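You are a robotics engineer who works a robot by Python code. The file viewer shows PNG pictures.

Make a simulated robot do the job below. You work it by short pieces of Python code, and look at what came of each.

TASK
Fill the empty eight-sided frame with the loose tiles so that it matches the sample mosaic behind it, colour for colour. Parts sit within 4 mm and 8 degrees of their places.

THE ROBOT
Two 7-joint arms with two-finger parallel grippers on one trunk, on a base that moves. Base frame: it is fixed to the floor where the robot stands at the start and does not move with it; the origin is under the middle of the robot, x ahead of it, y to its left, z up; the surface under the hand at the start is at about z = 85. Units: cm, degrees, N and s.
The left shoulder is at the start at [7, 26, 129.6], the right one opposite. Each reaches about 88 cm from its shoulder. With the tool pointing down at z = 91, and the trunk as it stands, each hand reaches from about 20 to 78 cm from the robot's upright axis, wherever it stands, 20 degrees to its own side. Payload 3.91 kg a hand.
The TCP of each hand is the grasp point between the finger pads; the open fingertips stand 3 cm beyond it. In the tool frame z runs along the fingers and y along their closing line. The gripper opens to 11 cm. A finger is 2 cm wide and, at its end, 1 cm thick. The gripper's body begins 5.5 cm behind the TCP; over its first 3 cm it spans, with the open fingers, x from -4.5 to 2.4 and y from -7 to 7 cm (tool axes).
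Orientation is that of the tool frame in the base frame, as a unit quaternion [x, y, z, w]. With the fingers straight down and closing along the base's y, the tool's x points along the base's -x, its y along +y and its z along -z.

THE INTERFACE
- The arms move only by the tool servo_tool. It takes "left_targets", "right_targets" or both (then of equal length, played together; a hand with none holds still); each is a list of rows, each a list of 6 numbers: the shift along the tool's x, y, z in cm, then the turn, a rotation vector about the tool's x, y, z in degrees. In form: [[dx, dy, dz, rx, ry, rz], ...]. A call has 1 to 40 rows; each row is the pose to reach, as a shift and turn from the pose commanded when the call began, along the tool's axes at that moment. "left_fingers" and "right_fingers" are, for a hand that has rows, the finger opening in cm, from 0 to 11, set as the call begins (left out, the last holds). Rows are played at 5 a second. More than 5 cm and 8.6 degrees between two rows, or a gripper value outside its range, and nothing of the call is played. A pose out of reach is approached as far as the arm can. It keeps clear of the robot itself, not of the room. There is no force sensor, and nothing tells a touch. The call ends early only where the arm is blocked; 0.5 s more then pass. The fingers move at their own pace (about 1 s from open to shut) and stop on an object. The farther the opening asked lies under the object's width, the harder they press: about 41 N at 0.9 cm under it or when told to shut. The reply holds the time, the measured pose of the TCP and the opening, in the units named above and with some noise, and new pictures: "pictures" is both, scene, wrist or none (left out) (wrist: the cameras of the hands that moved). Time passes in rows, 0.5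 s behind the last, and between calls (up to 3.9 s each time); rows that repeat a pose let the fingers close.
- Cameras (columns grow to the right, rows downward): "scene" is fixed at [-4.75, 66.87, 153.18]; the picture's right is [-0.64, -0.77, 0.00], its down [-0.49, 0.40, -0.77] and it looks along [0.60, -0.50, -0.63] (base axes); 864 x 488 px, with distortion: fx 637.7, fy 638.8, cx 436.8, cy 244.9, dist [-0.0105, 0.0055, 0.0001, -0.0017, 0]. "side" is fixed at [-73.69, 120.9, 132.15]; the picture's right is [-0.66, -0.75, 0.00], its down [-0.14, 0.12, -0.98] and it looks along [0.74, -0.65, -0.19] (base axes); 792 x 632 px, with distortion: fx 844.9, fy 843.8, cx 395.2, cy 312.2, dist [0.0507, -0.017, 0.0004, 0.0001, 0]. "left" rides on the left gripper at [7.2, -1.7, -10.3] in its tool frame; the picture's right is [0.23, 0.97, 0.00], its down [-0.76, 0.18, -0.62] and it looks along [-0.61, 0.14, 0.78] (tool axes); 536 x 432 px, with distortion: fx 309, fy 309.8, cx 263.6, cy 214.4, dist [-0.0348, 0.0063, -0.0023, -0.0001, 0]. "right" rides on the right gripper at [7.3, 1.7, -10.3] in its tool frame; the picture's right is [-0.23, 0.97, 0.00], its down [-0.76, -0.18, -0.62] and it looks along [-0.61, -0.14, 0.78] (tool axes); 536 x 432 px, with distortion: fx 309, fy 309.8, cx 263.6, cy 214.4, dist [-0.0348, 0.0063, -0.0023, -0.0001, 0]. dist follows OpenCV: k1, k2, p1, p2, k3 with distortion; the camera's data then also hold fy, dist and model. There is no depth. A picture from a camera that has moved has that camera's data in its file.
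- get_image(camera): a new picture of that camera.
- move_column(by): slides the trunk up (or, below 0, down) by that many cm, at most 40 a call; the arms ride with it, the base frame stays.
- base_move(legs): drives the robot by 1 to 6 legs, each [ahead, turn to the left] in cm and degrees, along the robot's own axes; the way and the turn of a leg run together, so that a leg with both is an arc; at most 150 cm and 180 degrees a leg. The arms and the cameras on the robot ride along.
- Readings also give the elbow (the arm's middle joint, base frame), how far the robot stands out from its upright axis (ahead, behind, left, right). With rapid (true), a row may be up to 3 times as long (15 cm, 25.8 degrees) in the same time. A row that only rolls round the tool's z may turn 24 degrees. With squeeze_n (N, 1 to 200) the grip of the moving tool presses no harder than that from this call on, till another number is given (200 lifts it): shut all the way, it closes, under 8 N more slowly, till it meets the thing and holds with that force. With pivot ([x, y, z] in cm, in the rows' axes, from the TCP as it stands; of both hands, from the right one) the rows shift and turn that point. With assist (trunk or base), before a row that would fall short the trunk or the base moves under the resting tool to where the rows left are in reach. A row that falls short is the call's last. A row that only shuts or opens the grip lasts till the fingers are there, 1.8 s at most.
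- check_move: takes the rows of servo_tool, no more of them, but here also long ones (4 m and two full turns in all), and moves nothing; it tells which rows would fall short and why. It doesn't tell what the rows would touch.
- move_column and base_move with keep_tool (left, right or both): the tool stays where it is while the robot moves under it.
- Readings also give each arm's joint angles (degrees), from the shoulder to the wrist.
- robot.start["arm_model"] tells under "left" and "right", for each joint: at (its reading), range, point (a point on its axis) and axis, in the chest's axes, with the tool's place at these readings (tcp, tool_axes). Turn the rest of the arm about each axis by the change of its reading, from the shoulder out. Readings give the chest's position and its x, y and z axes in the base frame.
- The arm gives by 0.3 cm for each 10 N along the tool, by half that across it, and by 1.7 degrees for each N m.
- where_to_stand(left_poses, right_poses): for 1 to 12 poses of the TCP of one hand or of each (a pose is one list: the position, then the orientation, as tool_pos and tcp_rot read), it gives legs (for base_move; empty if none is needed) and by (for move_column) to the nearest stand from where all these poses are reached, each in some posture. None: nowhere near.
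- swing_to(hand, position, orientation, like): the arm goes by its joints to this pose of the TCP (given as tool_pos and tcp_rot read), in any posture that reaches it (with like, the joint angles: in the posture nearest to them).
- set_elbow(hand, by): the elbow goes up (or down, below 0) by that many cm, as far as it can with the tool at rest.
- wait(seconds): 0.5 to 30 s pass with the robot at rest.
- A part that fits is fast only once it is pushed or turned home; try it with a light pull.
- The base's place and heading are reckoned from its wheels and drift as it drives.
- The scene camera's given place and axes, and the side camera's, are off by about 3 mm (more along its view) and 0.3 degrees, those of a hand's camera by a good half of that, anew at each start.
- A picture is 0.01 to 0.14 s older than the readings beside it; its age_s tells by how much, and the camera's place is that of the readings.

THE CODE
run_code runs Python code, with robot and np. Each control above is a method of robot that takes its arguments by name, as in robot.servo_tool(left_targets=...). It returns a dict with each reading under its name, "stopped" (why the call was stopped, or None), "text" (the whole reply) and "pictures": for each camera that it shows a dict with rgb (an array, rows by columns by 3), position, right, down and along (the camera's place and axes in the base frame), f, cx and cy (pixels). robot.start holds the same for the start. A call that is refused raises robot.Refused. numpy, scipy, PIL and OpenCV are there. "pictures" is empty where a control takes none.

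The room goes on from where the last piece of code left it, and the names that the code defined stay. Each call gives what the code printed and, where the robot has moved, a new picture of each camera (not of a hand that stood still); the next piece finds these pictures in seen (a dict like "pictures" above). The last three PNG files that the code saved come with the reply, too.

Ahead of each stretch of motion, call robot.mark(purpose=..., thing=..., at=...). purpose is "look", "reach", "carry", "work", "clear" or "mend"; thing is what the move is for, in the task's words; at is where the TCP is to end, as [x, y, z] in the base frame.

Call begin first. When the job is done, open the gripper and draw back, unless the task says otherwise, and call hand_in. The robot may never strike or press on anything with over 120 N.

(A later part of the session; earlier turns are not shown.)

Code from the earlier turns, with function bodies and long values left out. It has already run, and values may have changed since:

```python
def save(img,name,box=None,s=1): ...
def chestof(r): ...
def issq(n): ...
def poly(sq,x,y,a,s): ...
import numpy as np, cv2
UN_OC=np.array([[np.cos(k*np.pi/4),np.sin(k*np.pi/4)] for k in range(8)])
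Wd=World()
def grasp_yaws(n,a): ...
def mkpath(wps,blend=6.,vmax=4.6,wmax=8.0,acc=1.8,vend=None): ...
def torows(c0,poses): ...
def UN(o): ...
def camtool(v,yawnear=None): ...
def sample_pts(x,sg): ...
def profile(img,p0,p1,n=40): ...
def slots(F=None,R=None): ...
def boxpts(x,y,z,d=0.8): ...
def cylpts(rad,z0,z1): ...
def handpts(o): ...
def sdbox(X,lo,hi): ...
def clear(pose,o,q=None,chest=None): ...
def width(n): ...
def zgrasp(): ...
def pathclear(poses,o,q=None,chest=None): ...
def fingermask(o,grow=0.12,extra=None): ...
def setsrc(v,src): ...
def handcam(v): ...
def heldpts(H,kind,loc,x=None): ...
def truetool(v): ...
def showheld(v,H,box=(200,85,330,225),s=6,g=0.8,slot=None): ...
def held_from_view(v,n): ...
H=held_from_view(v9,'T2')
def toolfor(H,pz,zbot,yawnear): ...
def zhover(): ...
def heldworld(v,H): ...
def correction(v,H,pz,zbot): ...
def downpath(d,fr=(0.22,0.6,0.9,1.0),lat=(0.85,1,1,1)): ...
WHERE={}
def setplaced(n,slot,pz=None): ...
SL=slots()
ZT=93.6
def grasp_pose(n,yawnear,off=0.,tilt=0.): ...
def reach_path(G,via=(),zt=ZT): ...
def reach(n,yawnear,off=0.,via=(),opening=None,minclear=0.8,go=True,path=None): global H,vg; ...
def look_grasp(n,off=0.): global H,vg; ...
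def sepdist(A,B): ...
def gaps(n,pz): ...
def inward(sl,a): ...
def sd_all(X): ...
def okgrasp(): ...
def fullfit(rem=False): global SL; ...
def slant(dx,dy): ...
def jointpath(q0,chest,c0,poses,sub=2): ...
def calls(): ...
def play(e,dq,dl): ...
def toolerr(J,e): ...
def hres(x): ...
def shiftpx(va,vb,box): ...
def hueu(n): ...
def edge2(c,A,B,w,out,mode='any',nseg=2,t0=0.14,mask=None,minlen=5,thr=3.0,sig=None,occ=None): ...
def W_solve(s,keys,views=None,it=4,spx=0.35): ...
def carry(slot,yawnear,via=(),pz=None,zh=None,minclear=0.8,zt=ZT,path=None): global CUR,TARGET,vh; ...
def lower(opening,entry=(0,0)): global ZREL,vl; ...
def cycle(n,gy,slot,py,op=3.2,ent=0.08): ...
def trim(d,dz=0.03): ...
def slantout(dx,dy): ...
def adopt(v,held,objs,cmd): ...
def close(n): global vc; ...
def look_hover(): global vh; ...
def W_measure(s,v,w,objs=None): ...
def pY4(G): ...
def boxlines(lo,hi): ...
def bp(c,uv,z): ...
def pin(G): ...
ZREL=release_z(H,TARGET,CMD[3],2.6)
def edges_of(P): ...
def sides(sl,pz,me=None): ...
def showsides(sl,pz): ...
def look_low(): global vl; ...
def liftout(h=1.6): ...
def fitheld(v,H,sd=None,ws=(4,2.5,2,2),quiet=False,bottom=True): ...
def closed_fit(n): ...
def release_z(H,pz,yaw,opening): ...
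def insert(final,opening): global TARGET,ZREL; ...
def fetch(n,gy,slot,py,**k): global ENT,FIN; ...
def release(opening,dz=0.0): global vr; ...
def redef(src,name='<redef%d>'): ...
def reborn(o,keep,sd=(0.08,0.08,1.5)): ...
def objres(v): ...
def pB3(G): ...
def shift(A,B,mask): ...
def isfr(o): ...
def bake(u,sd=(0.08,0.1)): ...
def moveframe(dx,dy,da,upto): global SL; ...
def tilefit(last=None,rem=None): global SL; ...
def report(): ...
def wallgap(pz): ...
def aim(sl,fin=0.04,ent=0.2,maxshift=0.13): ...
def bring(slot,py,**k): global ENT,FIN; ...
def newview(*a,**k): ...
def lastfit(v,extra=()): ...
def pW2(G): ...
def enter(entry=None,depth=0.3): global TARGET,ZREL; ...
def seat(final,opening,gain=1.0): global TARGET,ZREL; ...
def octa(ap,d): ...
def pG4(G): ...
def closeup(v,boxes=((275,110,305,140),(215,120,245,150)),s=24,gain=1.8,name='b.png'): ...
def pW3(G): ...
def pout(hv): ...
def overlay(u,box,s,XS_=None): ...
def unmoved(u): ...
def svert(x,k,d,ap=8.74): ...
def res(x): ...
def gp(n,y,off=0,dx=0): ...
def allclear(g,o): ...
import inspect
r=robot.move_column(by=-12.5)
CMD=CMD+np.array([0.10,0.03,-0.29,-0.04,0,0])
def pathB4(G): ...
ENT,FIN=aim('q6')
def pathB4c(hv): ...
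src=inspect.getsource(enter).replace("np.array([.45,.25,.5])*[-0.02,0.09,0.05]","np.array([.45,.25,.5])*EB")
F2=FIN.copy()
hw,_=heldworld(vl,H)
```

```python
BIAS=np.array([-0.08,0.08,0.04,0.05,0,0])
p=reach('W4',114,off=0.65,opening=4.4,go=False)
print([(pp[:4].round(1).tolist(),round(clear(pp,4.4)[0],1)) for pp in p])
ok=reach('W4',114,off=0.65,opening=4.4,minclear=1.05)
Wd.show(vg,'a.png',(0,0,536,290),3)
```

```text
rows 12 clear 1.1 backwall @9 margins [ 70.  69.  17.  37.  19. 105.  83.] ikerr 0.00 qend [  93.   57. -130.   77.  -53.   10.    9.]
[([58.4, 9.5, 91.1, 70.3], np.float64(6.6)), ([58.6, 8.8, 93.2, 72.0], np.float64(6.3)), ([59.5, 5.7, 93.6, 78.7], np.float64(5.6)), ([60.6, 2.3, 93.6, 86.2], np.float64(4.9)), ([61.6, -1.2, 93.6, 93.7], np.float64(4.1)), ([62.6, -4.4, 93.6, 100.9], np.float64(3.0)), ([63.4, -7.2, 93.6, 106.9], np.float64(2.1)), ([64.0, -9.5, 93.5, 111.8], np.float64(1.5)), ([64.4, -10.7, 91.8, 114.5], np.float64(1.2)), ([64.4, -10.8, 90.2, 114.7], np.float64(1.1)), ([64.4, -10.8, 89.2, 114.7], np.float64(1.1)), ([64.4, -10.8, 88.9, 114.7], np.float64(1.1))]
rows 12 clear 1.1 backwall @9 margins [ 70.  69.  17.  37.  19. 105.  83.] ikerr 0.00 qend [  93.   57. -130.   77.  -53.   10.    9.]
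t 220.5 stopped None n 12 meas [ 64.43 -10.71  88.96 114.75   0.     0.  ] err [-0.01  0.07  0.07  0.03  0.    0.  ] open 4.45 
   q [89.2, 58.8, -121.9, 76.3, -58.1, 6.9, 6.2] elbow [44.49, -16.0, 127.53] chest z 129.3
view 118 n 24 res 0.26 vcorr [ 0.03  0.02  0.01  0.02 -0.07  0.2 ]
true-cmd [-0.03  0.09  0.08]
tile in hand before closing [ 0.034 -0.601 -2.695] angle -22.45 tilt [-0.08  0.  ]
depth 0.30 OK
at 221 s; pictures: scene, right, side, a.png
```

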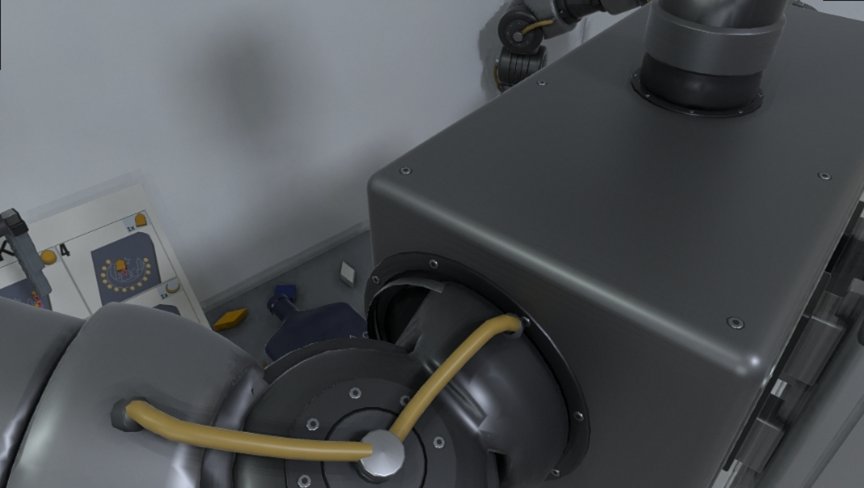

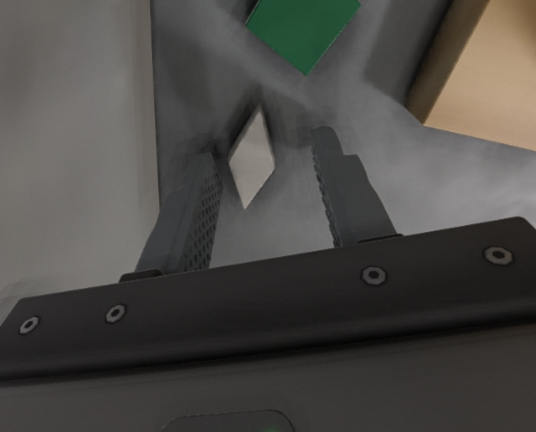

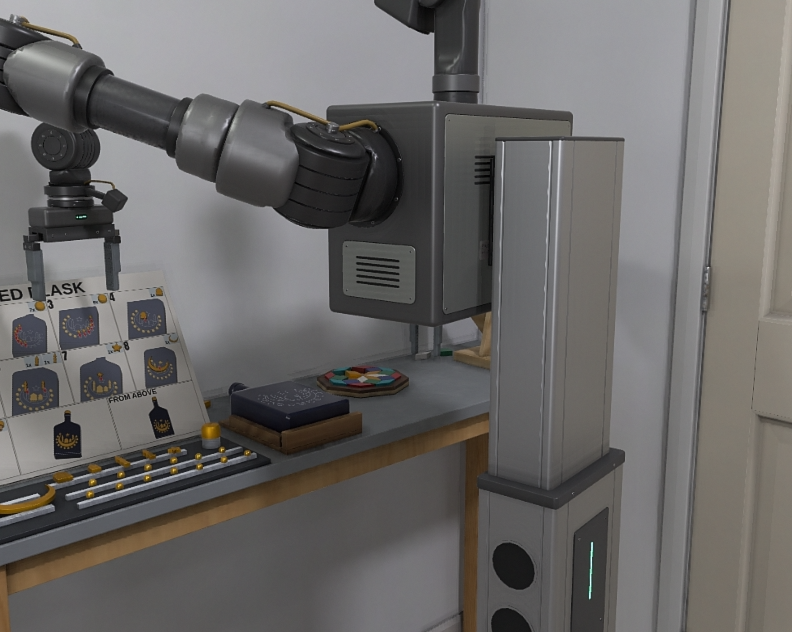

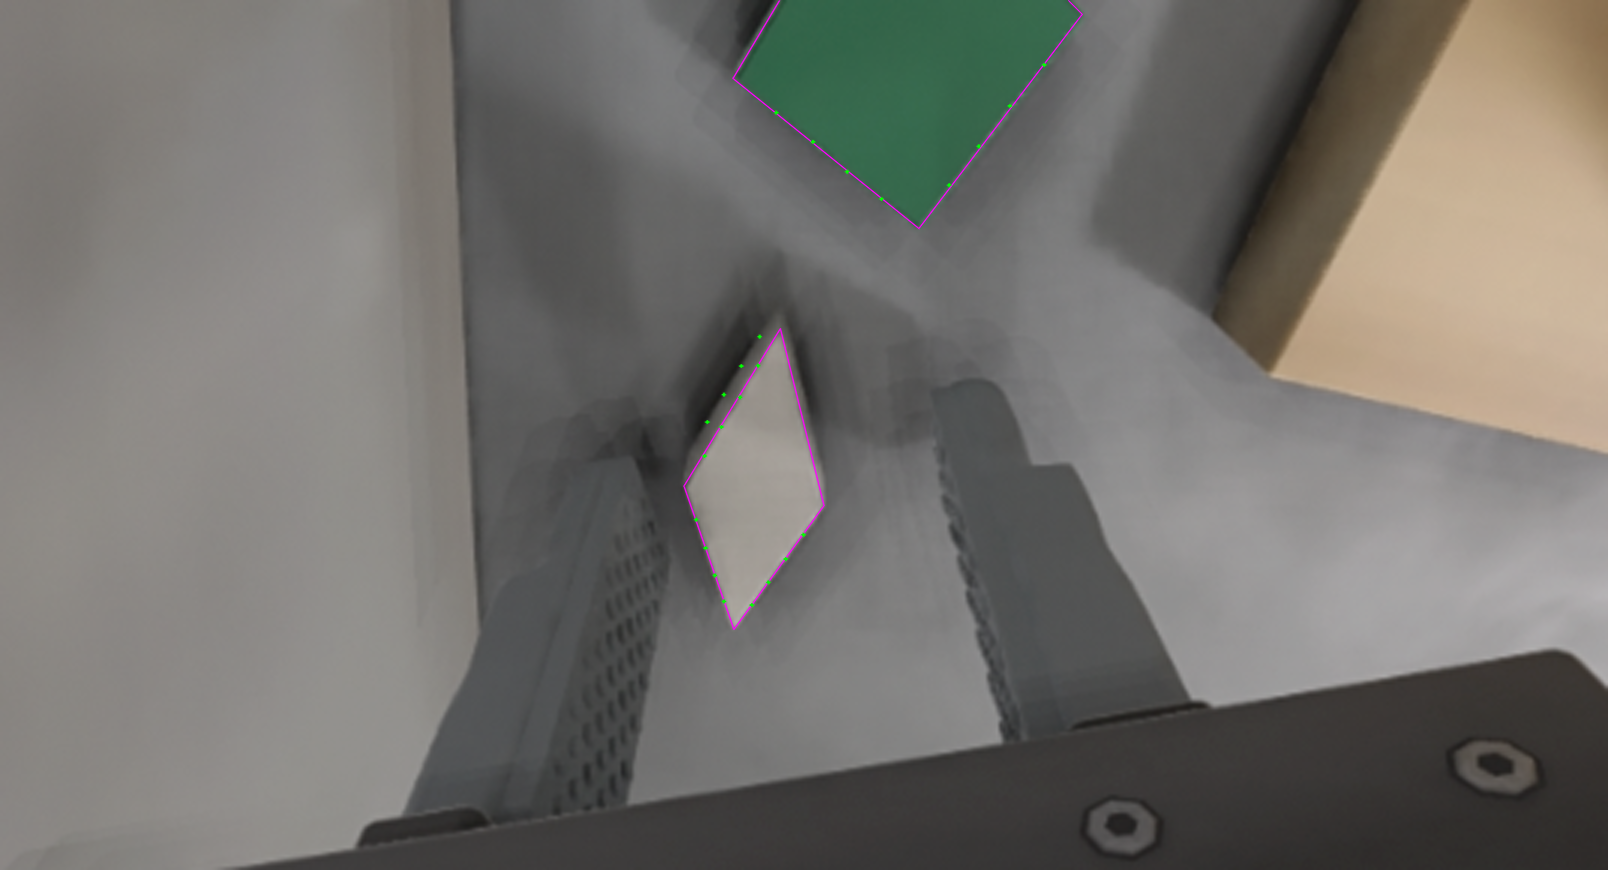

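```python
close('W4')
ENT,FIN=aim('s7'); print(SL['s7'],ENT,FIN); showsides('s7',ENT); showsides('s7',FIN); print(gaps('W4',ENT),gaps('W4',FIN))
HBIAS=np.array([-0.15,0.03,0.02,0,0,0])
hv=toolfor(H,ENT,zhover(),160)-HBIAS; print(hv)
def pathW4c(hv): return mkpath([CMD,np.r_[CMD[:2],ZT,CMD[3:]],[61.2,-2,ZT+0.3,125,0,0],np.r_[hv[:2],ZT+0.5,hv[3:]],hv],blend=[2.4,6,1.5],acc=1.7,vend=0.4)
p=pathW4c(hv); c_,mg,Q=pathclear(p,2.04)
for pp,qq in zip(p,Q): 
    c=clear(pp,2.04,qq[:7],chestof(r)); print(pp[:4].round(1),round(c[0],1),c[1],qq[:7].round(0))
print(robot.check_move(right_targets=torows(CMD,p))['text'])
save(showheld(vc,H,s=5),'b.png')
```

```text
t 221.6 stopped None n 1 meas [ 64.46 -10.74  88.96 114.75   0.     0.  ] err [0.02 0.04 0.07 0.03 0.   0.  ] open 1.97 
   q [89.2, 58.7, -121.9, 76.2, -58.0, 7.0, 6.1] elbow [44.49, -16.0, 127.53] chest z 129.3
settle while closing [ 0.01  -0.022 -0.007] n 8 ['G3'] read dz 0.00
size says 0.04
mu [  0.059   0.012  -2.671 -22.5     0.      0.004]
held [  0.077   0.012  -2.67  -22.498  -0.037   0.041] n 21 rms 0.48
('W', array([ 58.23,  12.71, 317.76])) [ 58.53  12.57 317.62] [ 58.32  12.65 317.62]
   sides [None, ('s0', [0.19, 0.18]), ('s6', [0.2, 0.22]), ('q6', [0.18, 0.18])]
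   sides [None, ('s0', [0.19, 0.18]), ('s6', [0.04, 0.06]), ('q6', [0.18, 0.18])]
{'s0': np.float64(0.179), 's6': np.float64(0.201), 'o7': np.float64(-0.116), 'q6': np.float64(0.178), 'wall': [1.925, 1.999]} {'s0': np.float64(0.178), 's4': np.float64(0.26), 's6': np.float64(0.04), 's5': np.float64(0.31), 's3': np.float64(0.285), 'o7': np.float64(0.055), 'q6': np.float64(0.178), 'wall': [2.152, 2.16]}
[ 58.76  12.52  91.26 160.12   0.     0.  ]
rows 15 clear 1.1 backwall @0 margins [ 74.  65.  25.  37.  19. 108. 160.] ikerr 0.00 qend [  92.   42. -119.  105.  -63.   -5.    2.]
[ 64.4 -10.8  89.8 114.7] 1.1 backwall [  90.   59. -122.   77.  -59.    7.    6.]
[ 64.4 -10.7  92.2 114.9] 1.2 backwall [  94.   60. -122.   79.  -63.    7.    6.]
[ 63.2  -7.5  93.7 118.5] 2.3 backwall [  96.   61. -121.   87.  -65.    4.    9.]
[ 61.8  -3.4  93.8 124. ] 3.6 backwall [  96.   59. -120.   94.  -65.    1.   12.]
[ 60.9   0.2  93.9 130.7] 4.6 backwall [  96.   56. -120.   99.  -65.   -0.   12.]
[ 60.4   2.9  94.  136.9] 4.4 backwall [  96.   54. -119.  102.  -65.   -1.   11.]
[ 60.    5.3  94.  142.5] 3.9 backwall [  96.   51. -119.  104.  -65.   -2.   10.]
[ 59.6   7.3  94.  147.5] 3.6 backwall [  96.   49. -119.  105.  -65.   -2.    8.]
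[ 59.3   9.1  94.1 151.8] 3.4 backwall [  96.   47. -119.  106.  -65.   -3.    7.]
[ 59.1  10.6  94.1 155.4] 3.2 backwall [  96.   45. -119.  106.  -65.   -3.    6.]
[ 58.9  11.8  94.  158.4] 3.1 backwall [  96.   43. -119.  107.  -65.   -3.    5.]
[ 58.8  12.5  93.  160.1] 3.1 backwall [  94.   42. -119.  106.  -64.   -4.    4.]
[ 58.8  12.5  92.1 160.1] 3.1 backwall [  93.   42. -119.  105.  -63.   -5.    3.]
[ 58.8  12.5  91.5 160.1] 3.1 backwall [  92.   42. -119.  105.  -63.   -5.    3.]
[ 58.8  12.5  91.3 160.1] 3.1 backwall [  92.   42. -119.  105.  -63.   -5.    2.]
every row is in reach
at 222 s; pictures: scene, right, side, b.png
```

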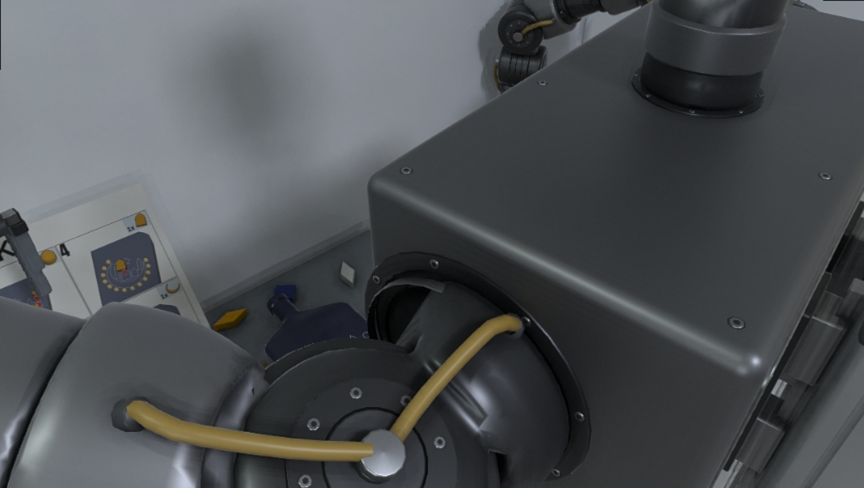

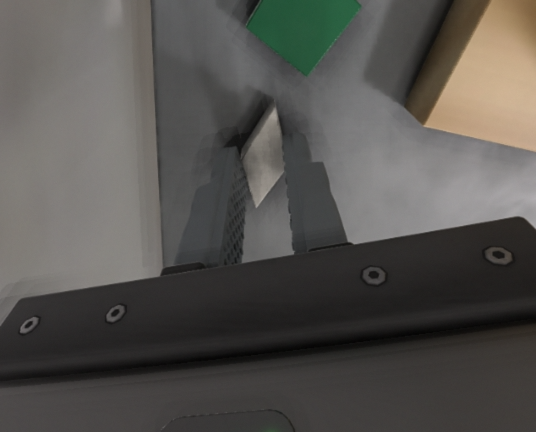

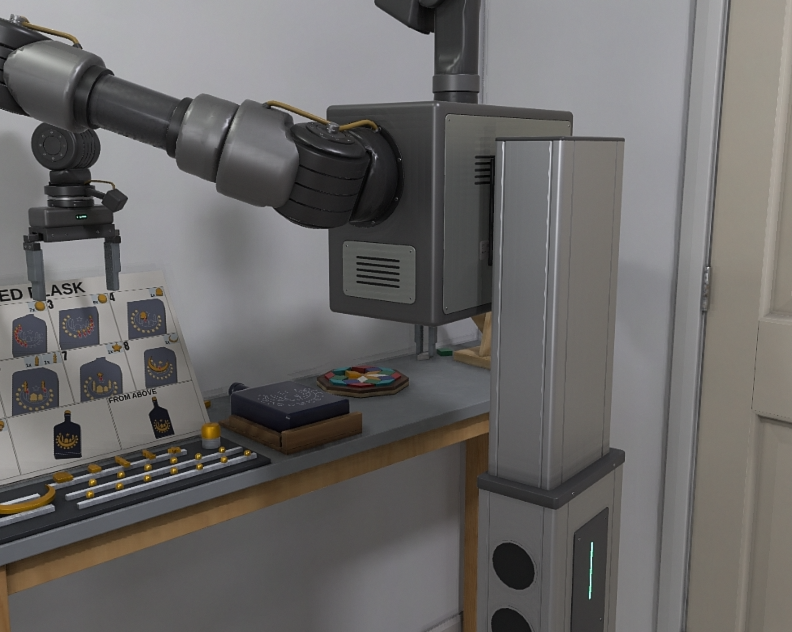

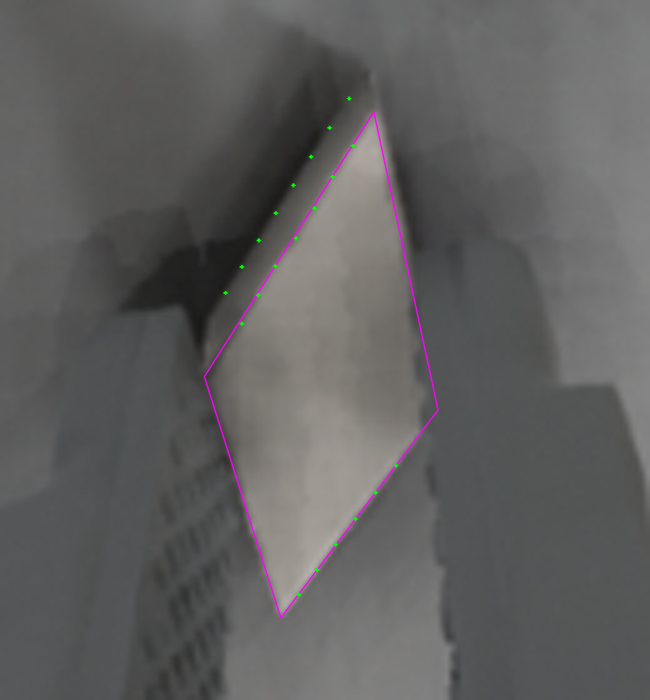

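```python
from scipy.optimize import minimize
def allgaps(n,pz):
    A=poly(issq(n),*pz,Wd.p['s'][0 if issq(n) else 1]); out={}
    for sl,o in WHERE.items():
        if o[:2]==n[:2]: continue
        if np.linalg.norm(Wd.p[o][:2]-pz[:2])<6.5: out[sl]=sepdist(A,Wd.pts(o,'t',UN(o))[:,:2])
    V=Wd.pts('F','it',UN_OC)[:,:2]; N,M=edges_of(V); out['wall']=((M*N).sum(1)-(A@N.T).max(0)).min()-0.04
    return out
def roomiest(n,sl,cap=0.25):
    p0=SL[sl][1].copy()
    f=lambda d: np.log(sum(np.exp(-min(g,cap)/0.02) for g in allgaps(n,p0+d*[1,1,10]).values()))*0.02+0.02*np.sum(d**2)
    o=minimize(f,np.zeros(3),method='Nelder-Mead',options=dict(xatol=1e-3,fatol=1e-5,initial_simplex=np.r_[np.zeros((1,3)),0.06*np.eye(3)]))
    pz=p0+o.x*[1,1,10]; print('roomiest',sl,pz.round(2),'off',(pz-p0).round(2),{k:round(float(g),2) for k,g in allgaps(n,pz).items() if g<0.35}); return pz
E7=roomiest('W4','s7')
for a in (0,1,-1):
    for t in (0,0.04,0.08):
        for u in (0,0.03,0.06):
            pz=FIN+np.r_[t*np.array([.34,.94])+u*np.array([.94,-.34]),a]; print(a,t,u,{k:round(float(g),2) for k,g in allgaps('W4',pz).items() if g<0.3})
```

```text
roomiest s7 [ 58.36  12.73 317.84] off [0.13 0.02 0.08] {'s0': 0.1, 's4': 0.32, 's6': 0.1, 's5': 0.34, 's3': 0.35, 'o7': 0.1, 'q6': 0.27}
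0 0 0 {'s0': 0.18, 's4': 0.26, 's6': 0.04, 's3': 0.28, 'o7': 0.05, 'q6': 0.18}
0 0 0.03 {'s0': 0.18, 's4': 0.28, 's6': 0.06, 'o7': 0.02, 'q6': 0.18}
0 0 0.06 {'s0': 0.18, 's6': 0.08, 'o7': 0.0, 'q6': 0.18}
0 0.04 0 {'s0': 0.14, 's4': 0.29, 's6': 0.07, 'o7': 0.07, 'q6': 0.22}
0 0.04 0.03 {'s0': 0.14, 's6': 0.09, 'o7': 0.05, 'q6': 0.22}
0 0.04 0.06 {'s0': 0.14, 's6': 0.11, 'o7': 0.03, 'q6': 0.22}
0 0.08 0 {'s0': 0.1, 's6': 0.1, 'o7': 0.1, 'q6': 0.26}
0 0.08 0.03 {'s0': 0.1, 's6': 0.12, 'o7': 0.08, 'q6': 0.26}
0 0.08 0.06 {'s0': 0.1, 's6': 0.14, 'o7': 0.06, 'q6': 0.26}
1 0 0 {'s0': 0.18, 's4': 0.22, 's6': -0.0, 's5': 0.29, 's3': 0.24, 'o7': 0.06, 'q6': 0.17}
1 0 0.03 {'s0': 0.18, 's4': 0.24, 's6': 0.02, 's3': 0.26, 'o7': 0.04, 'q6': 0.17}
1 0 0.06 {'s0': 0.18, 's4': 0.26, 's6': 0.04, 's3': 0.28, 'o7': 0.02, 'q6': 0.17}
1 0.04 0 {'s0': 0.14, 's4': 0.24, 's6': 0.03, 's5': 0.29, 's3': 0.27, 'o7': 0.09, 'q6': 0.21}
1 0.04 0.03 {'s0': 0.14, 's4': 0.26, 's6': 0.05, 's3': 0.29, 'o7': 0.07, 'q6': 0.21}
1 0.04 0.06 {'s0': 0.14, 's4': 0.28, 's6': 0.07, 'o7': 0.05, 'q6': 0.21}
1 0.08 0 {'s0': 0.1, 's4': 0.27, 's6': 0.05, 's5': 0.29, 's3': 0.3, 'o7': 0.12, 'q6': 0.25}
1 0.08 0.03 {'s0': 0.1, 's4': 0.29, 's6': 0.08, 'o7': 0.1, 'q6': 0.25}
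1 0.08 0.06 {'s0': 0.1, 's6': 0.1, 'o7': 0.08, 'q6': 0.25}
-1 0 0 {'s0': 0.14, 's6': 0.05, 'o7': 0.07, 'q6': 0.14}
-1 0 0.03 {'s0': 0.14, 's6': 0.07, 'o7': 0.04, 'q6': 0.14}
-1 0 0.06 {'s0': 0.14, 's6': 0.09, 'o7': 0.01, 'q6': 0.14}
-1 0.04 0 {'s0': 0.1, 's6': 0.08, 'o7': 0.07, 'q6': 0.18}
-1 0.04 0.03 {'s0': 0.1, 's6': 0.1, 'o7': 0.04, 'q6': 0.18}
-1 0.04 0.06 {'s0': 0.1, 's6': 0.12, 'o7': 0.01, 'q6': 0.18}
-1 0.08 0 {'s0': 0.06, 's6': 0.11, 'o7': 0.08, 'q6': 0.22}
-1 0.08 0.03 {'s0': 0.06, 's6': 0.13, 'o7': 0.06, 'q6': 0.22}
-1 0.08 0.06 {'s0': 0.06, 's6': 0.15, 'o7': 0.04, 'q6': 0.22}
at 222 s; pictures: none, as the robot has not moved
```

```python
ENT=E7.copy(); carry('s7',160,pz=ENT,path=pathW4c,minclear=1.0)
hw,_=heldworld(vh,H); print({k:round(float(g),2) for k,g in allgaps('W4',hw[[0,1,3]]).items() if g<0.35}); E7=roomiest('W4','s7')
```

```text
rows 15 clear 1.1 backwall @0 margins [ 74.  64.  25.  37.  19. 108. 160.] ikerr 0.00 qend [  92.   41. -119.  105.  -63.   -5.    3.]
t 225.1 stopped None n 15 meas [ 58.44  12.83  91.42 160.19   0.13  -0.09] err [-0.15  0.15  0.16 -0.15  0.13 -0.09] open 1.97 
   q [90.8, 41.4, -118.3, 104.8, -62.9, -6.4, 2.7] elbow [51.16, -6.51, 129.16] chest z 129.85
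view 120 n 103 res 0.26 vcorr [ 0.14 -0.04  0.18 -0.07 -0.09  0.3 ]
view 120 n 103 res 0.26 vcorr [ 0.14 -0.04  0.18 -0.07 -0.1   0.31]
held [  0.053   0.012  -2.664 -21.869   0.004  -0.034] n 19 rms 1.07
in-hand change [-0.024 -0.     0.006  0.629]
true-cmd [-0.29  0.09  0.01]
tile [ 58.225  12.776  87.469 137.744] tilt [0.01 0.16] -> d [ 0.135 -0.049 -1.466  0.094]
{'s0': 0.09, 's4': 0.23, 's6': 0.01, 's5': 0.25, 's3': 0.25, 'o7': 0.2, 'q6': 0.27}
roomiest s7 [ 58.36  12.73 317.84] off [0.13 0.02 0.08] {'s0': 0.1, 's4': 0.32, 's6': 0.1, 's5': 0.34, 's3': 0.35, 'o7': 0.1, 'q6': 0.27}
at 225 s; pictures: scene, right, side, a.png, b.png
```

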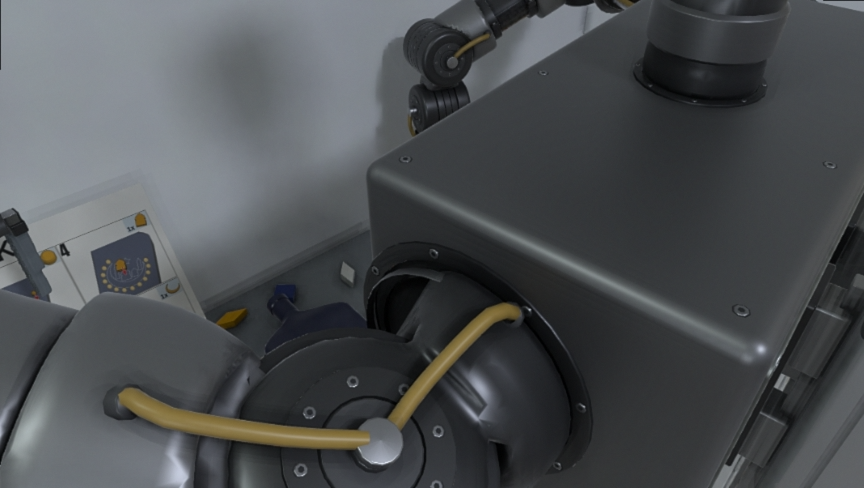

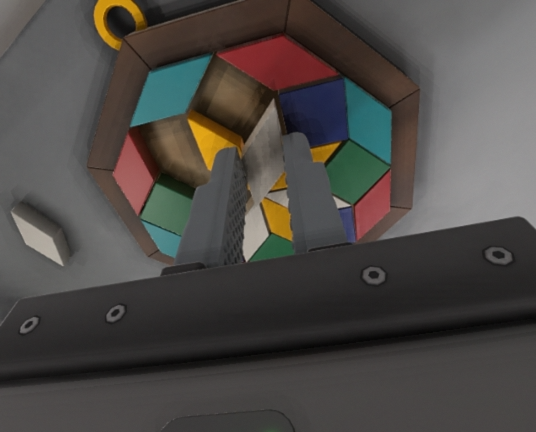

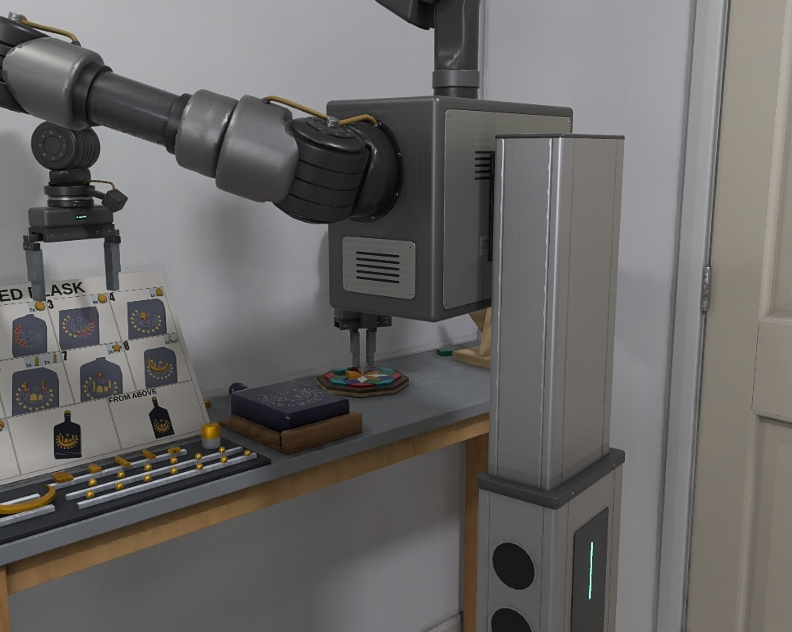

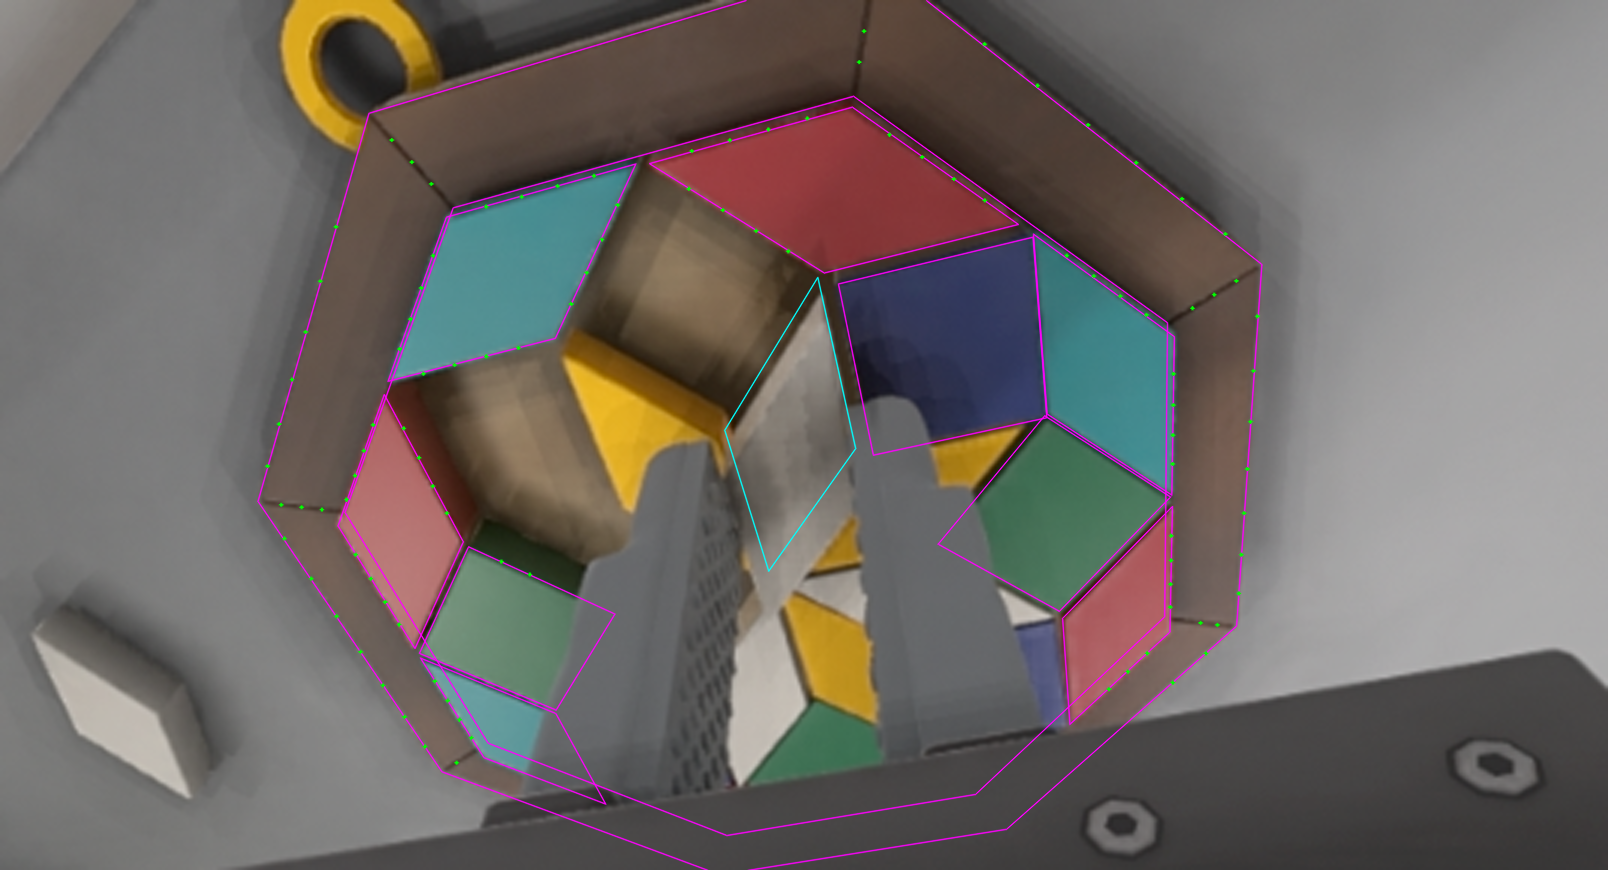

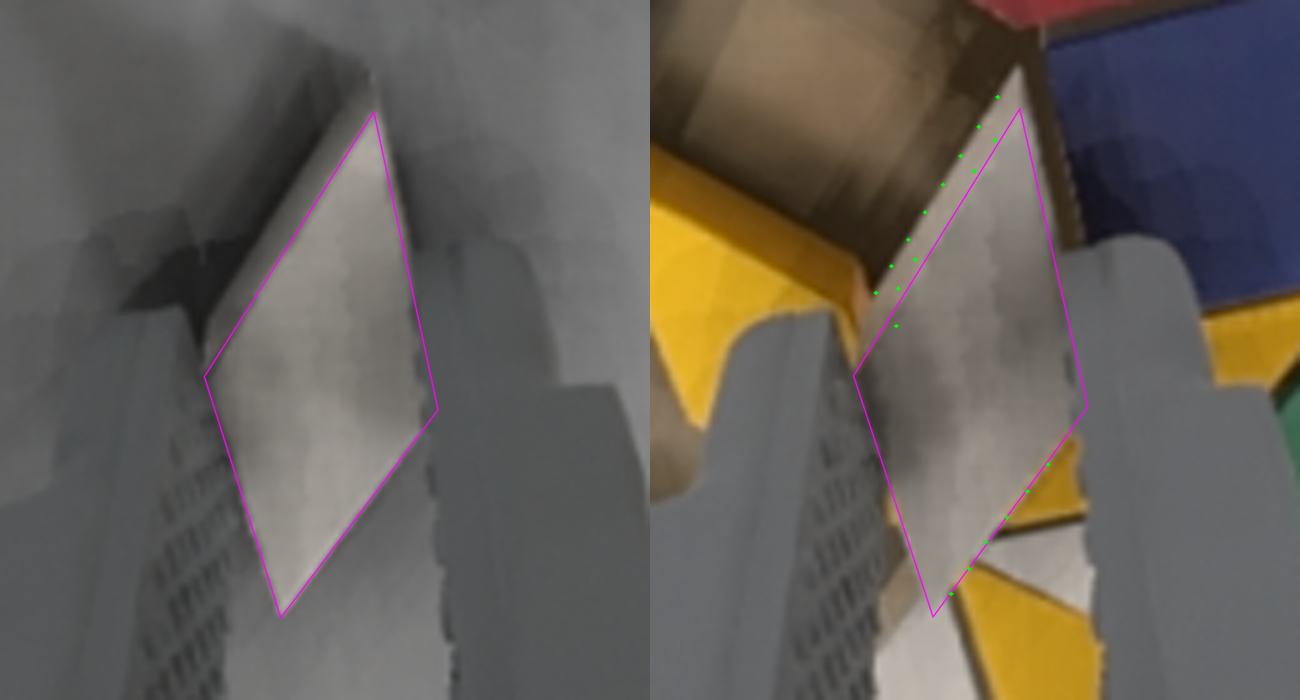

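```python
H['x']=H['x0'].copy(); H['x'][0]-=0.008; H['x1']=H['x'].copy()
EB=np.array([-0.26,0.04,0.0])
d=enter(ENT)
hw,_=heldworld(vl,H); print({k:round(float(g),2) for k,g in allgaps('W4',hw[[0,1,3]]).items() if g<0.35})
```

```text
tile [ 58.222  12.778  87.467 137.429] tilt [-0.03  0.16] -> d [ 0.137 -0.05  -0.337  0.409]
hover err [-0.3   0.08  0.01 -0.41] pred [-0.28  0.07  0.   -0.33]
t 226.2 stopped None n 4 meas [ 58.54  12.67  90.7  160.77   0.13  -0.09] err [-0.17  0.03  0.08  0.11  0.13 -0.09] open 1.96 
   q [90.0, 41.2, -118.5, 103.7, -62.3, -6.6, 1.4] elbow [51.13, -6.49, 128.69] chest z 129.85
view 121 n 99 res 0.28 vcorr [ 0.04  0.01  0.11 -0.11 -0.12  0.29]
view 121 n 99 res 0.27 vcorr [ 0.04  0.01  0.11 -0.11 -0.12  0.29]
true-cmd [-0.26  0.06  0.01]
in-hand vs hover [-0.022 -0.     0.005  0.555  0.05  -0.081]
tile [ 58.376  12.706  86.833 137.948] tilt [-0.    0.14] -> d [-0.016  0.022 -0.003 -0.109]
   sides [('s6', [0.1, 0.14]), ('q6', [0.25, 0.27]), None, ('s0', [0.11, 0.12])]
{'s0': 0.11, 's4': 0.32, 's6': 0.1, 's5': 0.34, 's3': 0.35, 'o7': 0.08, 'q6': 0.25}
at 226 s; pictures: scene, right, side, a.png, b.png
```

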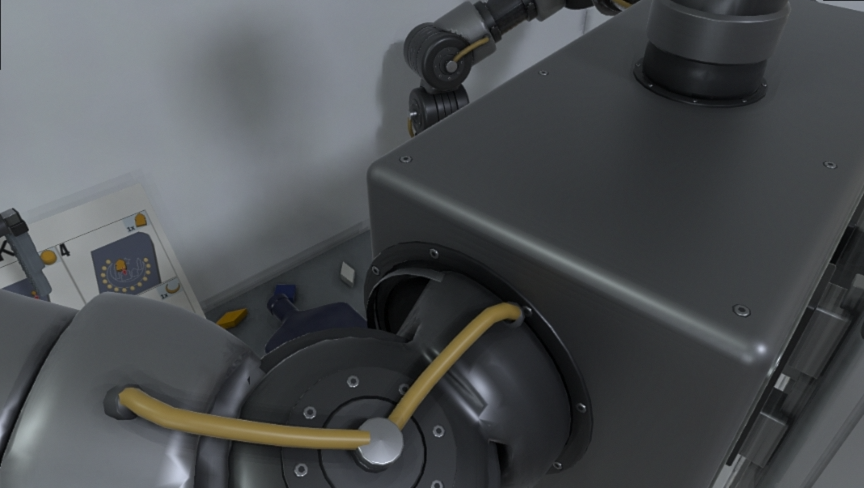

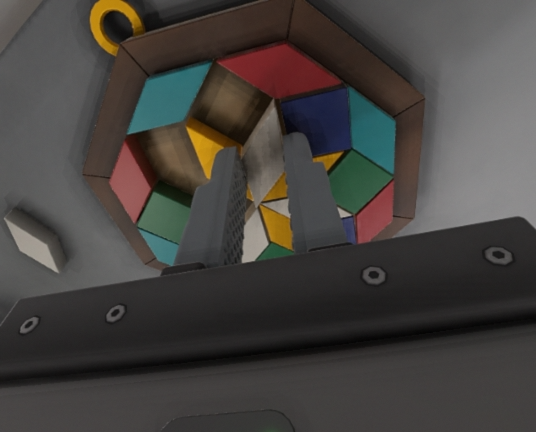

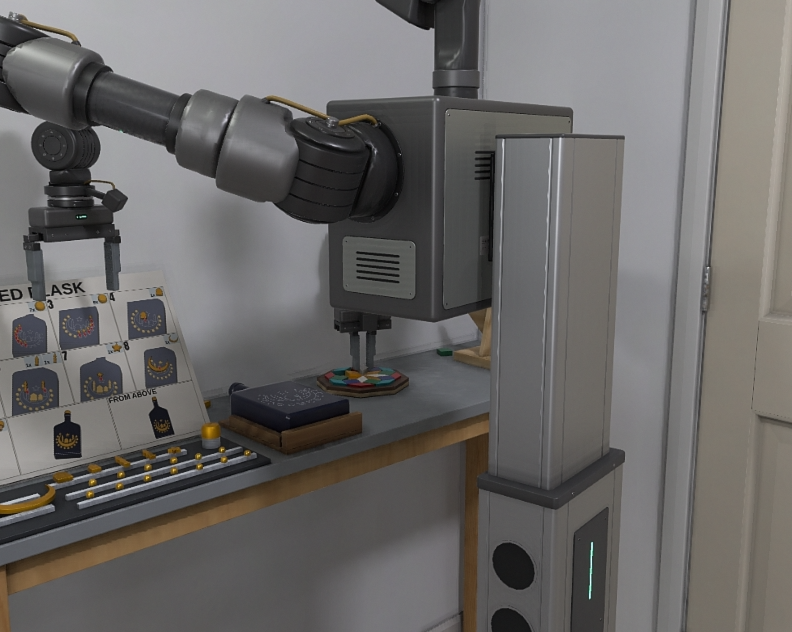

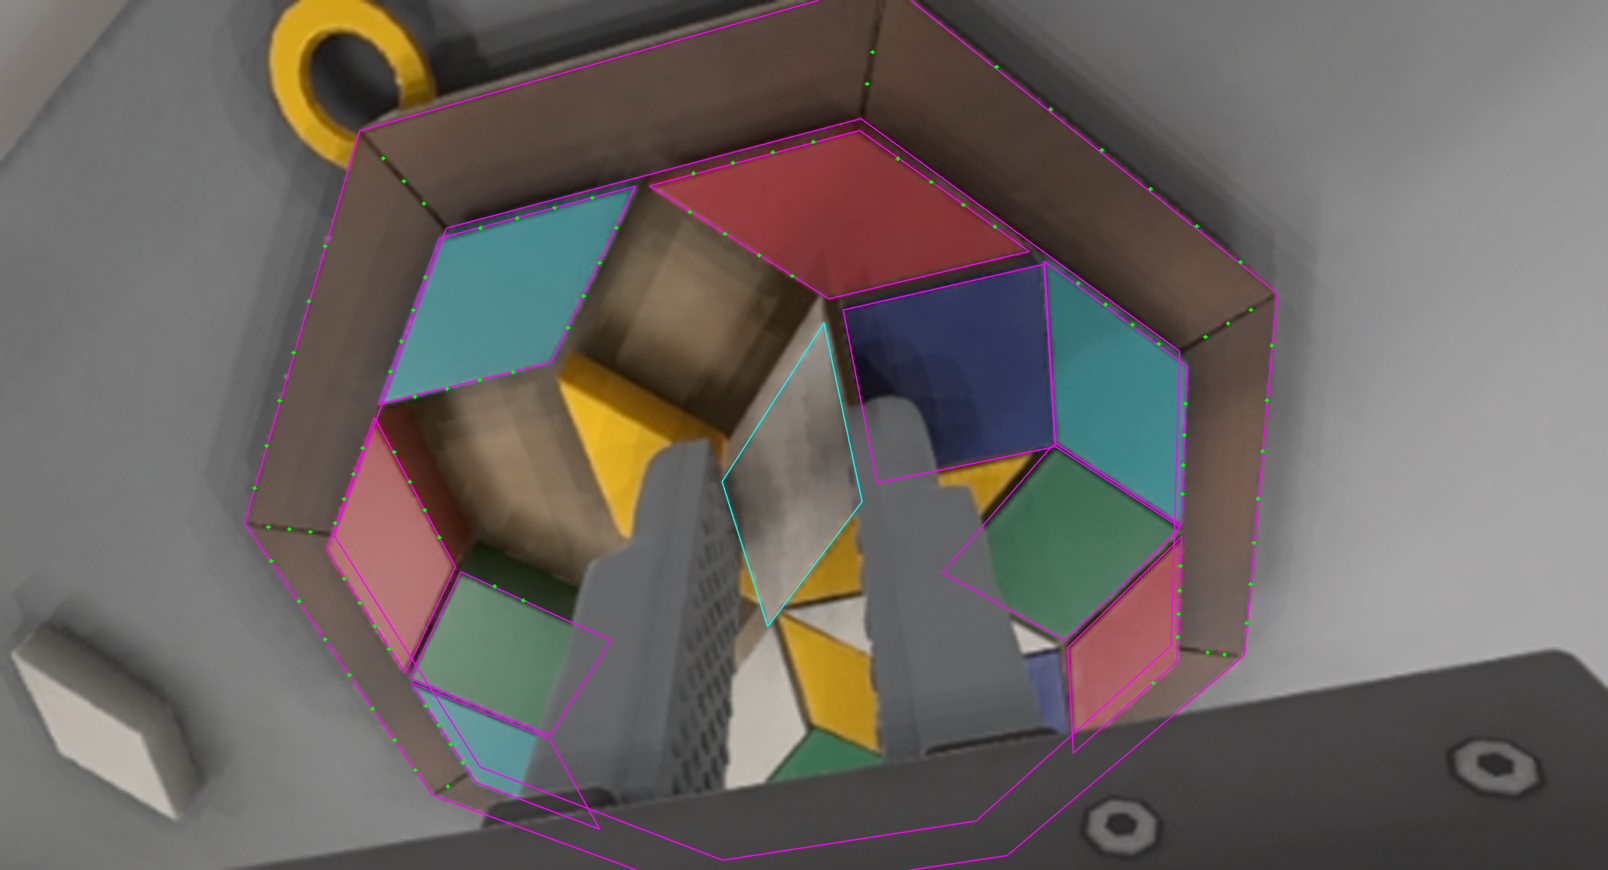

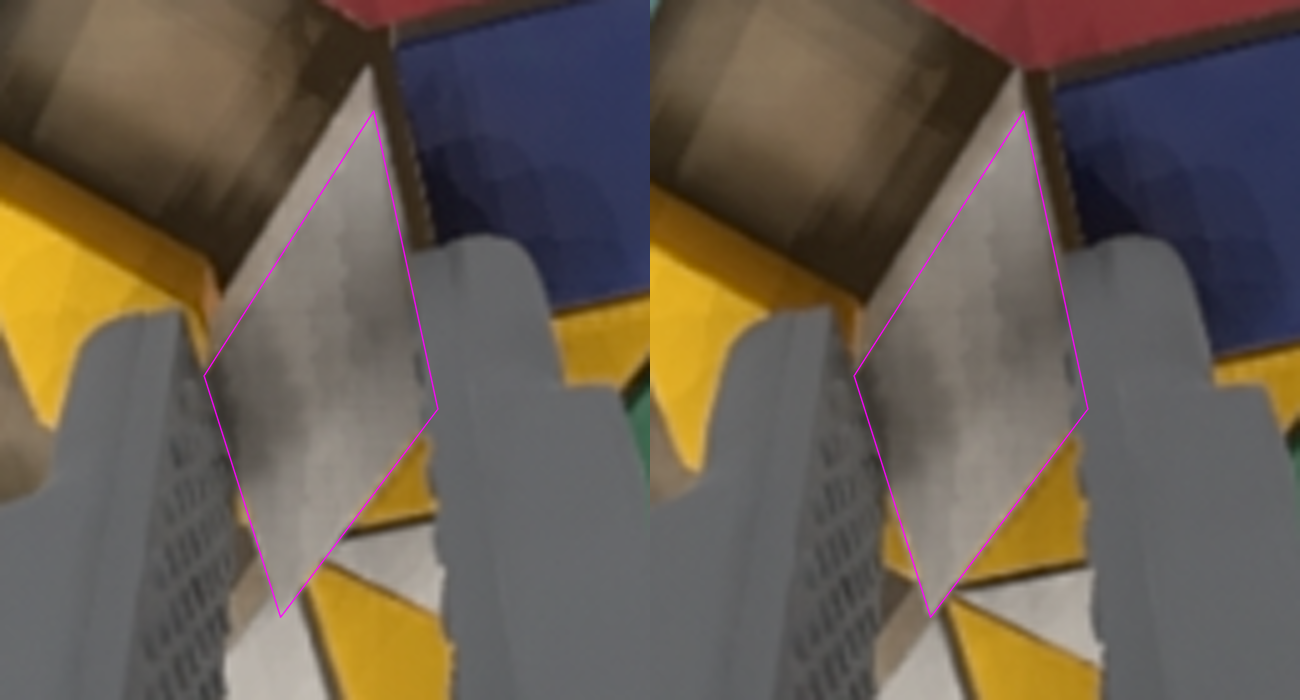

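```python
showsides('s6',Wd.p['Y4f'])
F2=E7.copy(); F2[2]=317.6; F2[:2]+=0.19*np.array([-0.9,-0.43]); showsides('s7',F2); print({k:round(float(g),2) for k,g in allgaps('W4',F2).items() if g<0.35})
d=seat(F2,2.7); print('drop',ZREL-Wd.p['fz'][1])
```

```text
sides [('q6', [0.04, 0.02]), None, ('s5', [0.12, 0.1]), ('q5', [0.17, 0.15])]
   sides [None, ('s0', [0.23, 0.22]), ('s6', [-0.08, -0.06]), ('q6', [0.13, 0.13])]
{'s0': 0.22, 's4': 0.15, 's6': -0.08, 's5': 0.19, 's3': 0.17, 'o7': 0.18, 'q6': 0.13}
tile [ 58.376  12.706  86.833 137.948] tilt [-0.    0.14] -> d [-0.187 -0.06  -0.37  -0.348]
t 226.9 stopped None n 3 meas [ 58.25  12.5   90.31 160.77   0.13  -0.09] err [-0.27 -0.08  0.06  0.11  0.13 -0.09] open 1.96 
   q [89.5, 41.4, -118.6, 104.0, -62.0, -7.2, 1.4] elbow [51.06, -6.53, 128.04] chest z 129.85
view 122 n 99 res 0.27 vcorr [-0.    0.03  0.14 -0.07 -0.12  0.35]
view 122 n 99 res 0.27 vcorr [-0.    0.03  0.14 -0.07 -0.12  0.36]
true-cmd [-0.36 -0.   -0.03]
in-hand vs hover [-0.006 -0.     0.002  0.312  0.016 -0.03 ]
tile [ 58.089  12.582  86.427 137.938] tilt [-0.01  0.18] -> d [ 0.1    0.064  0.037 -0.338]
   sides [('s6', [-0.21, -0.18]), ('q6', [0.04, 0.05]), None, ('s0', [0.32, 0.33])]
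drop 0.46035955476834545
at 227 s; pictures: scene, right, side, a.png, b.png
```

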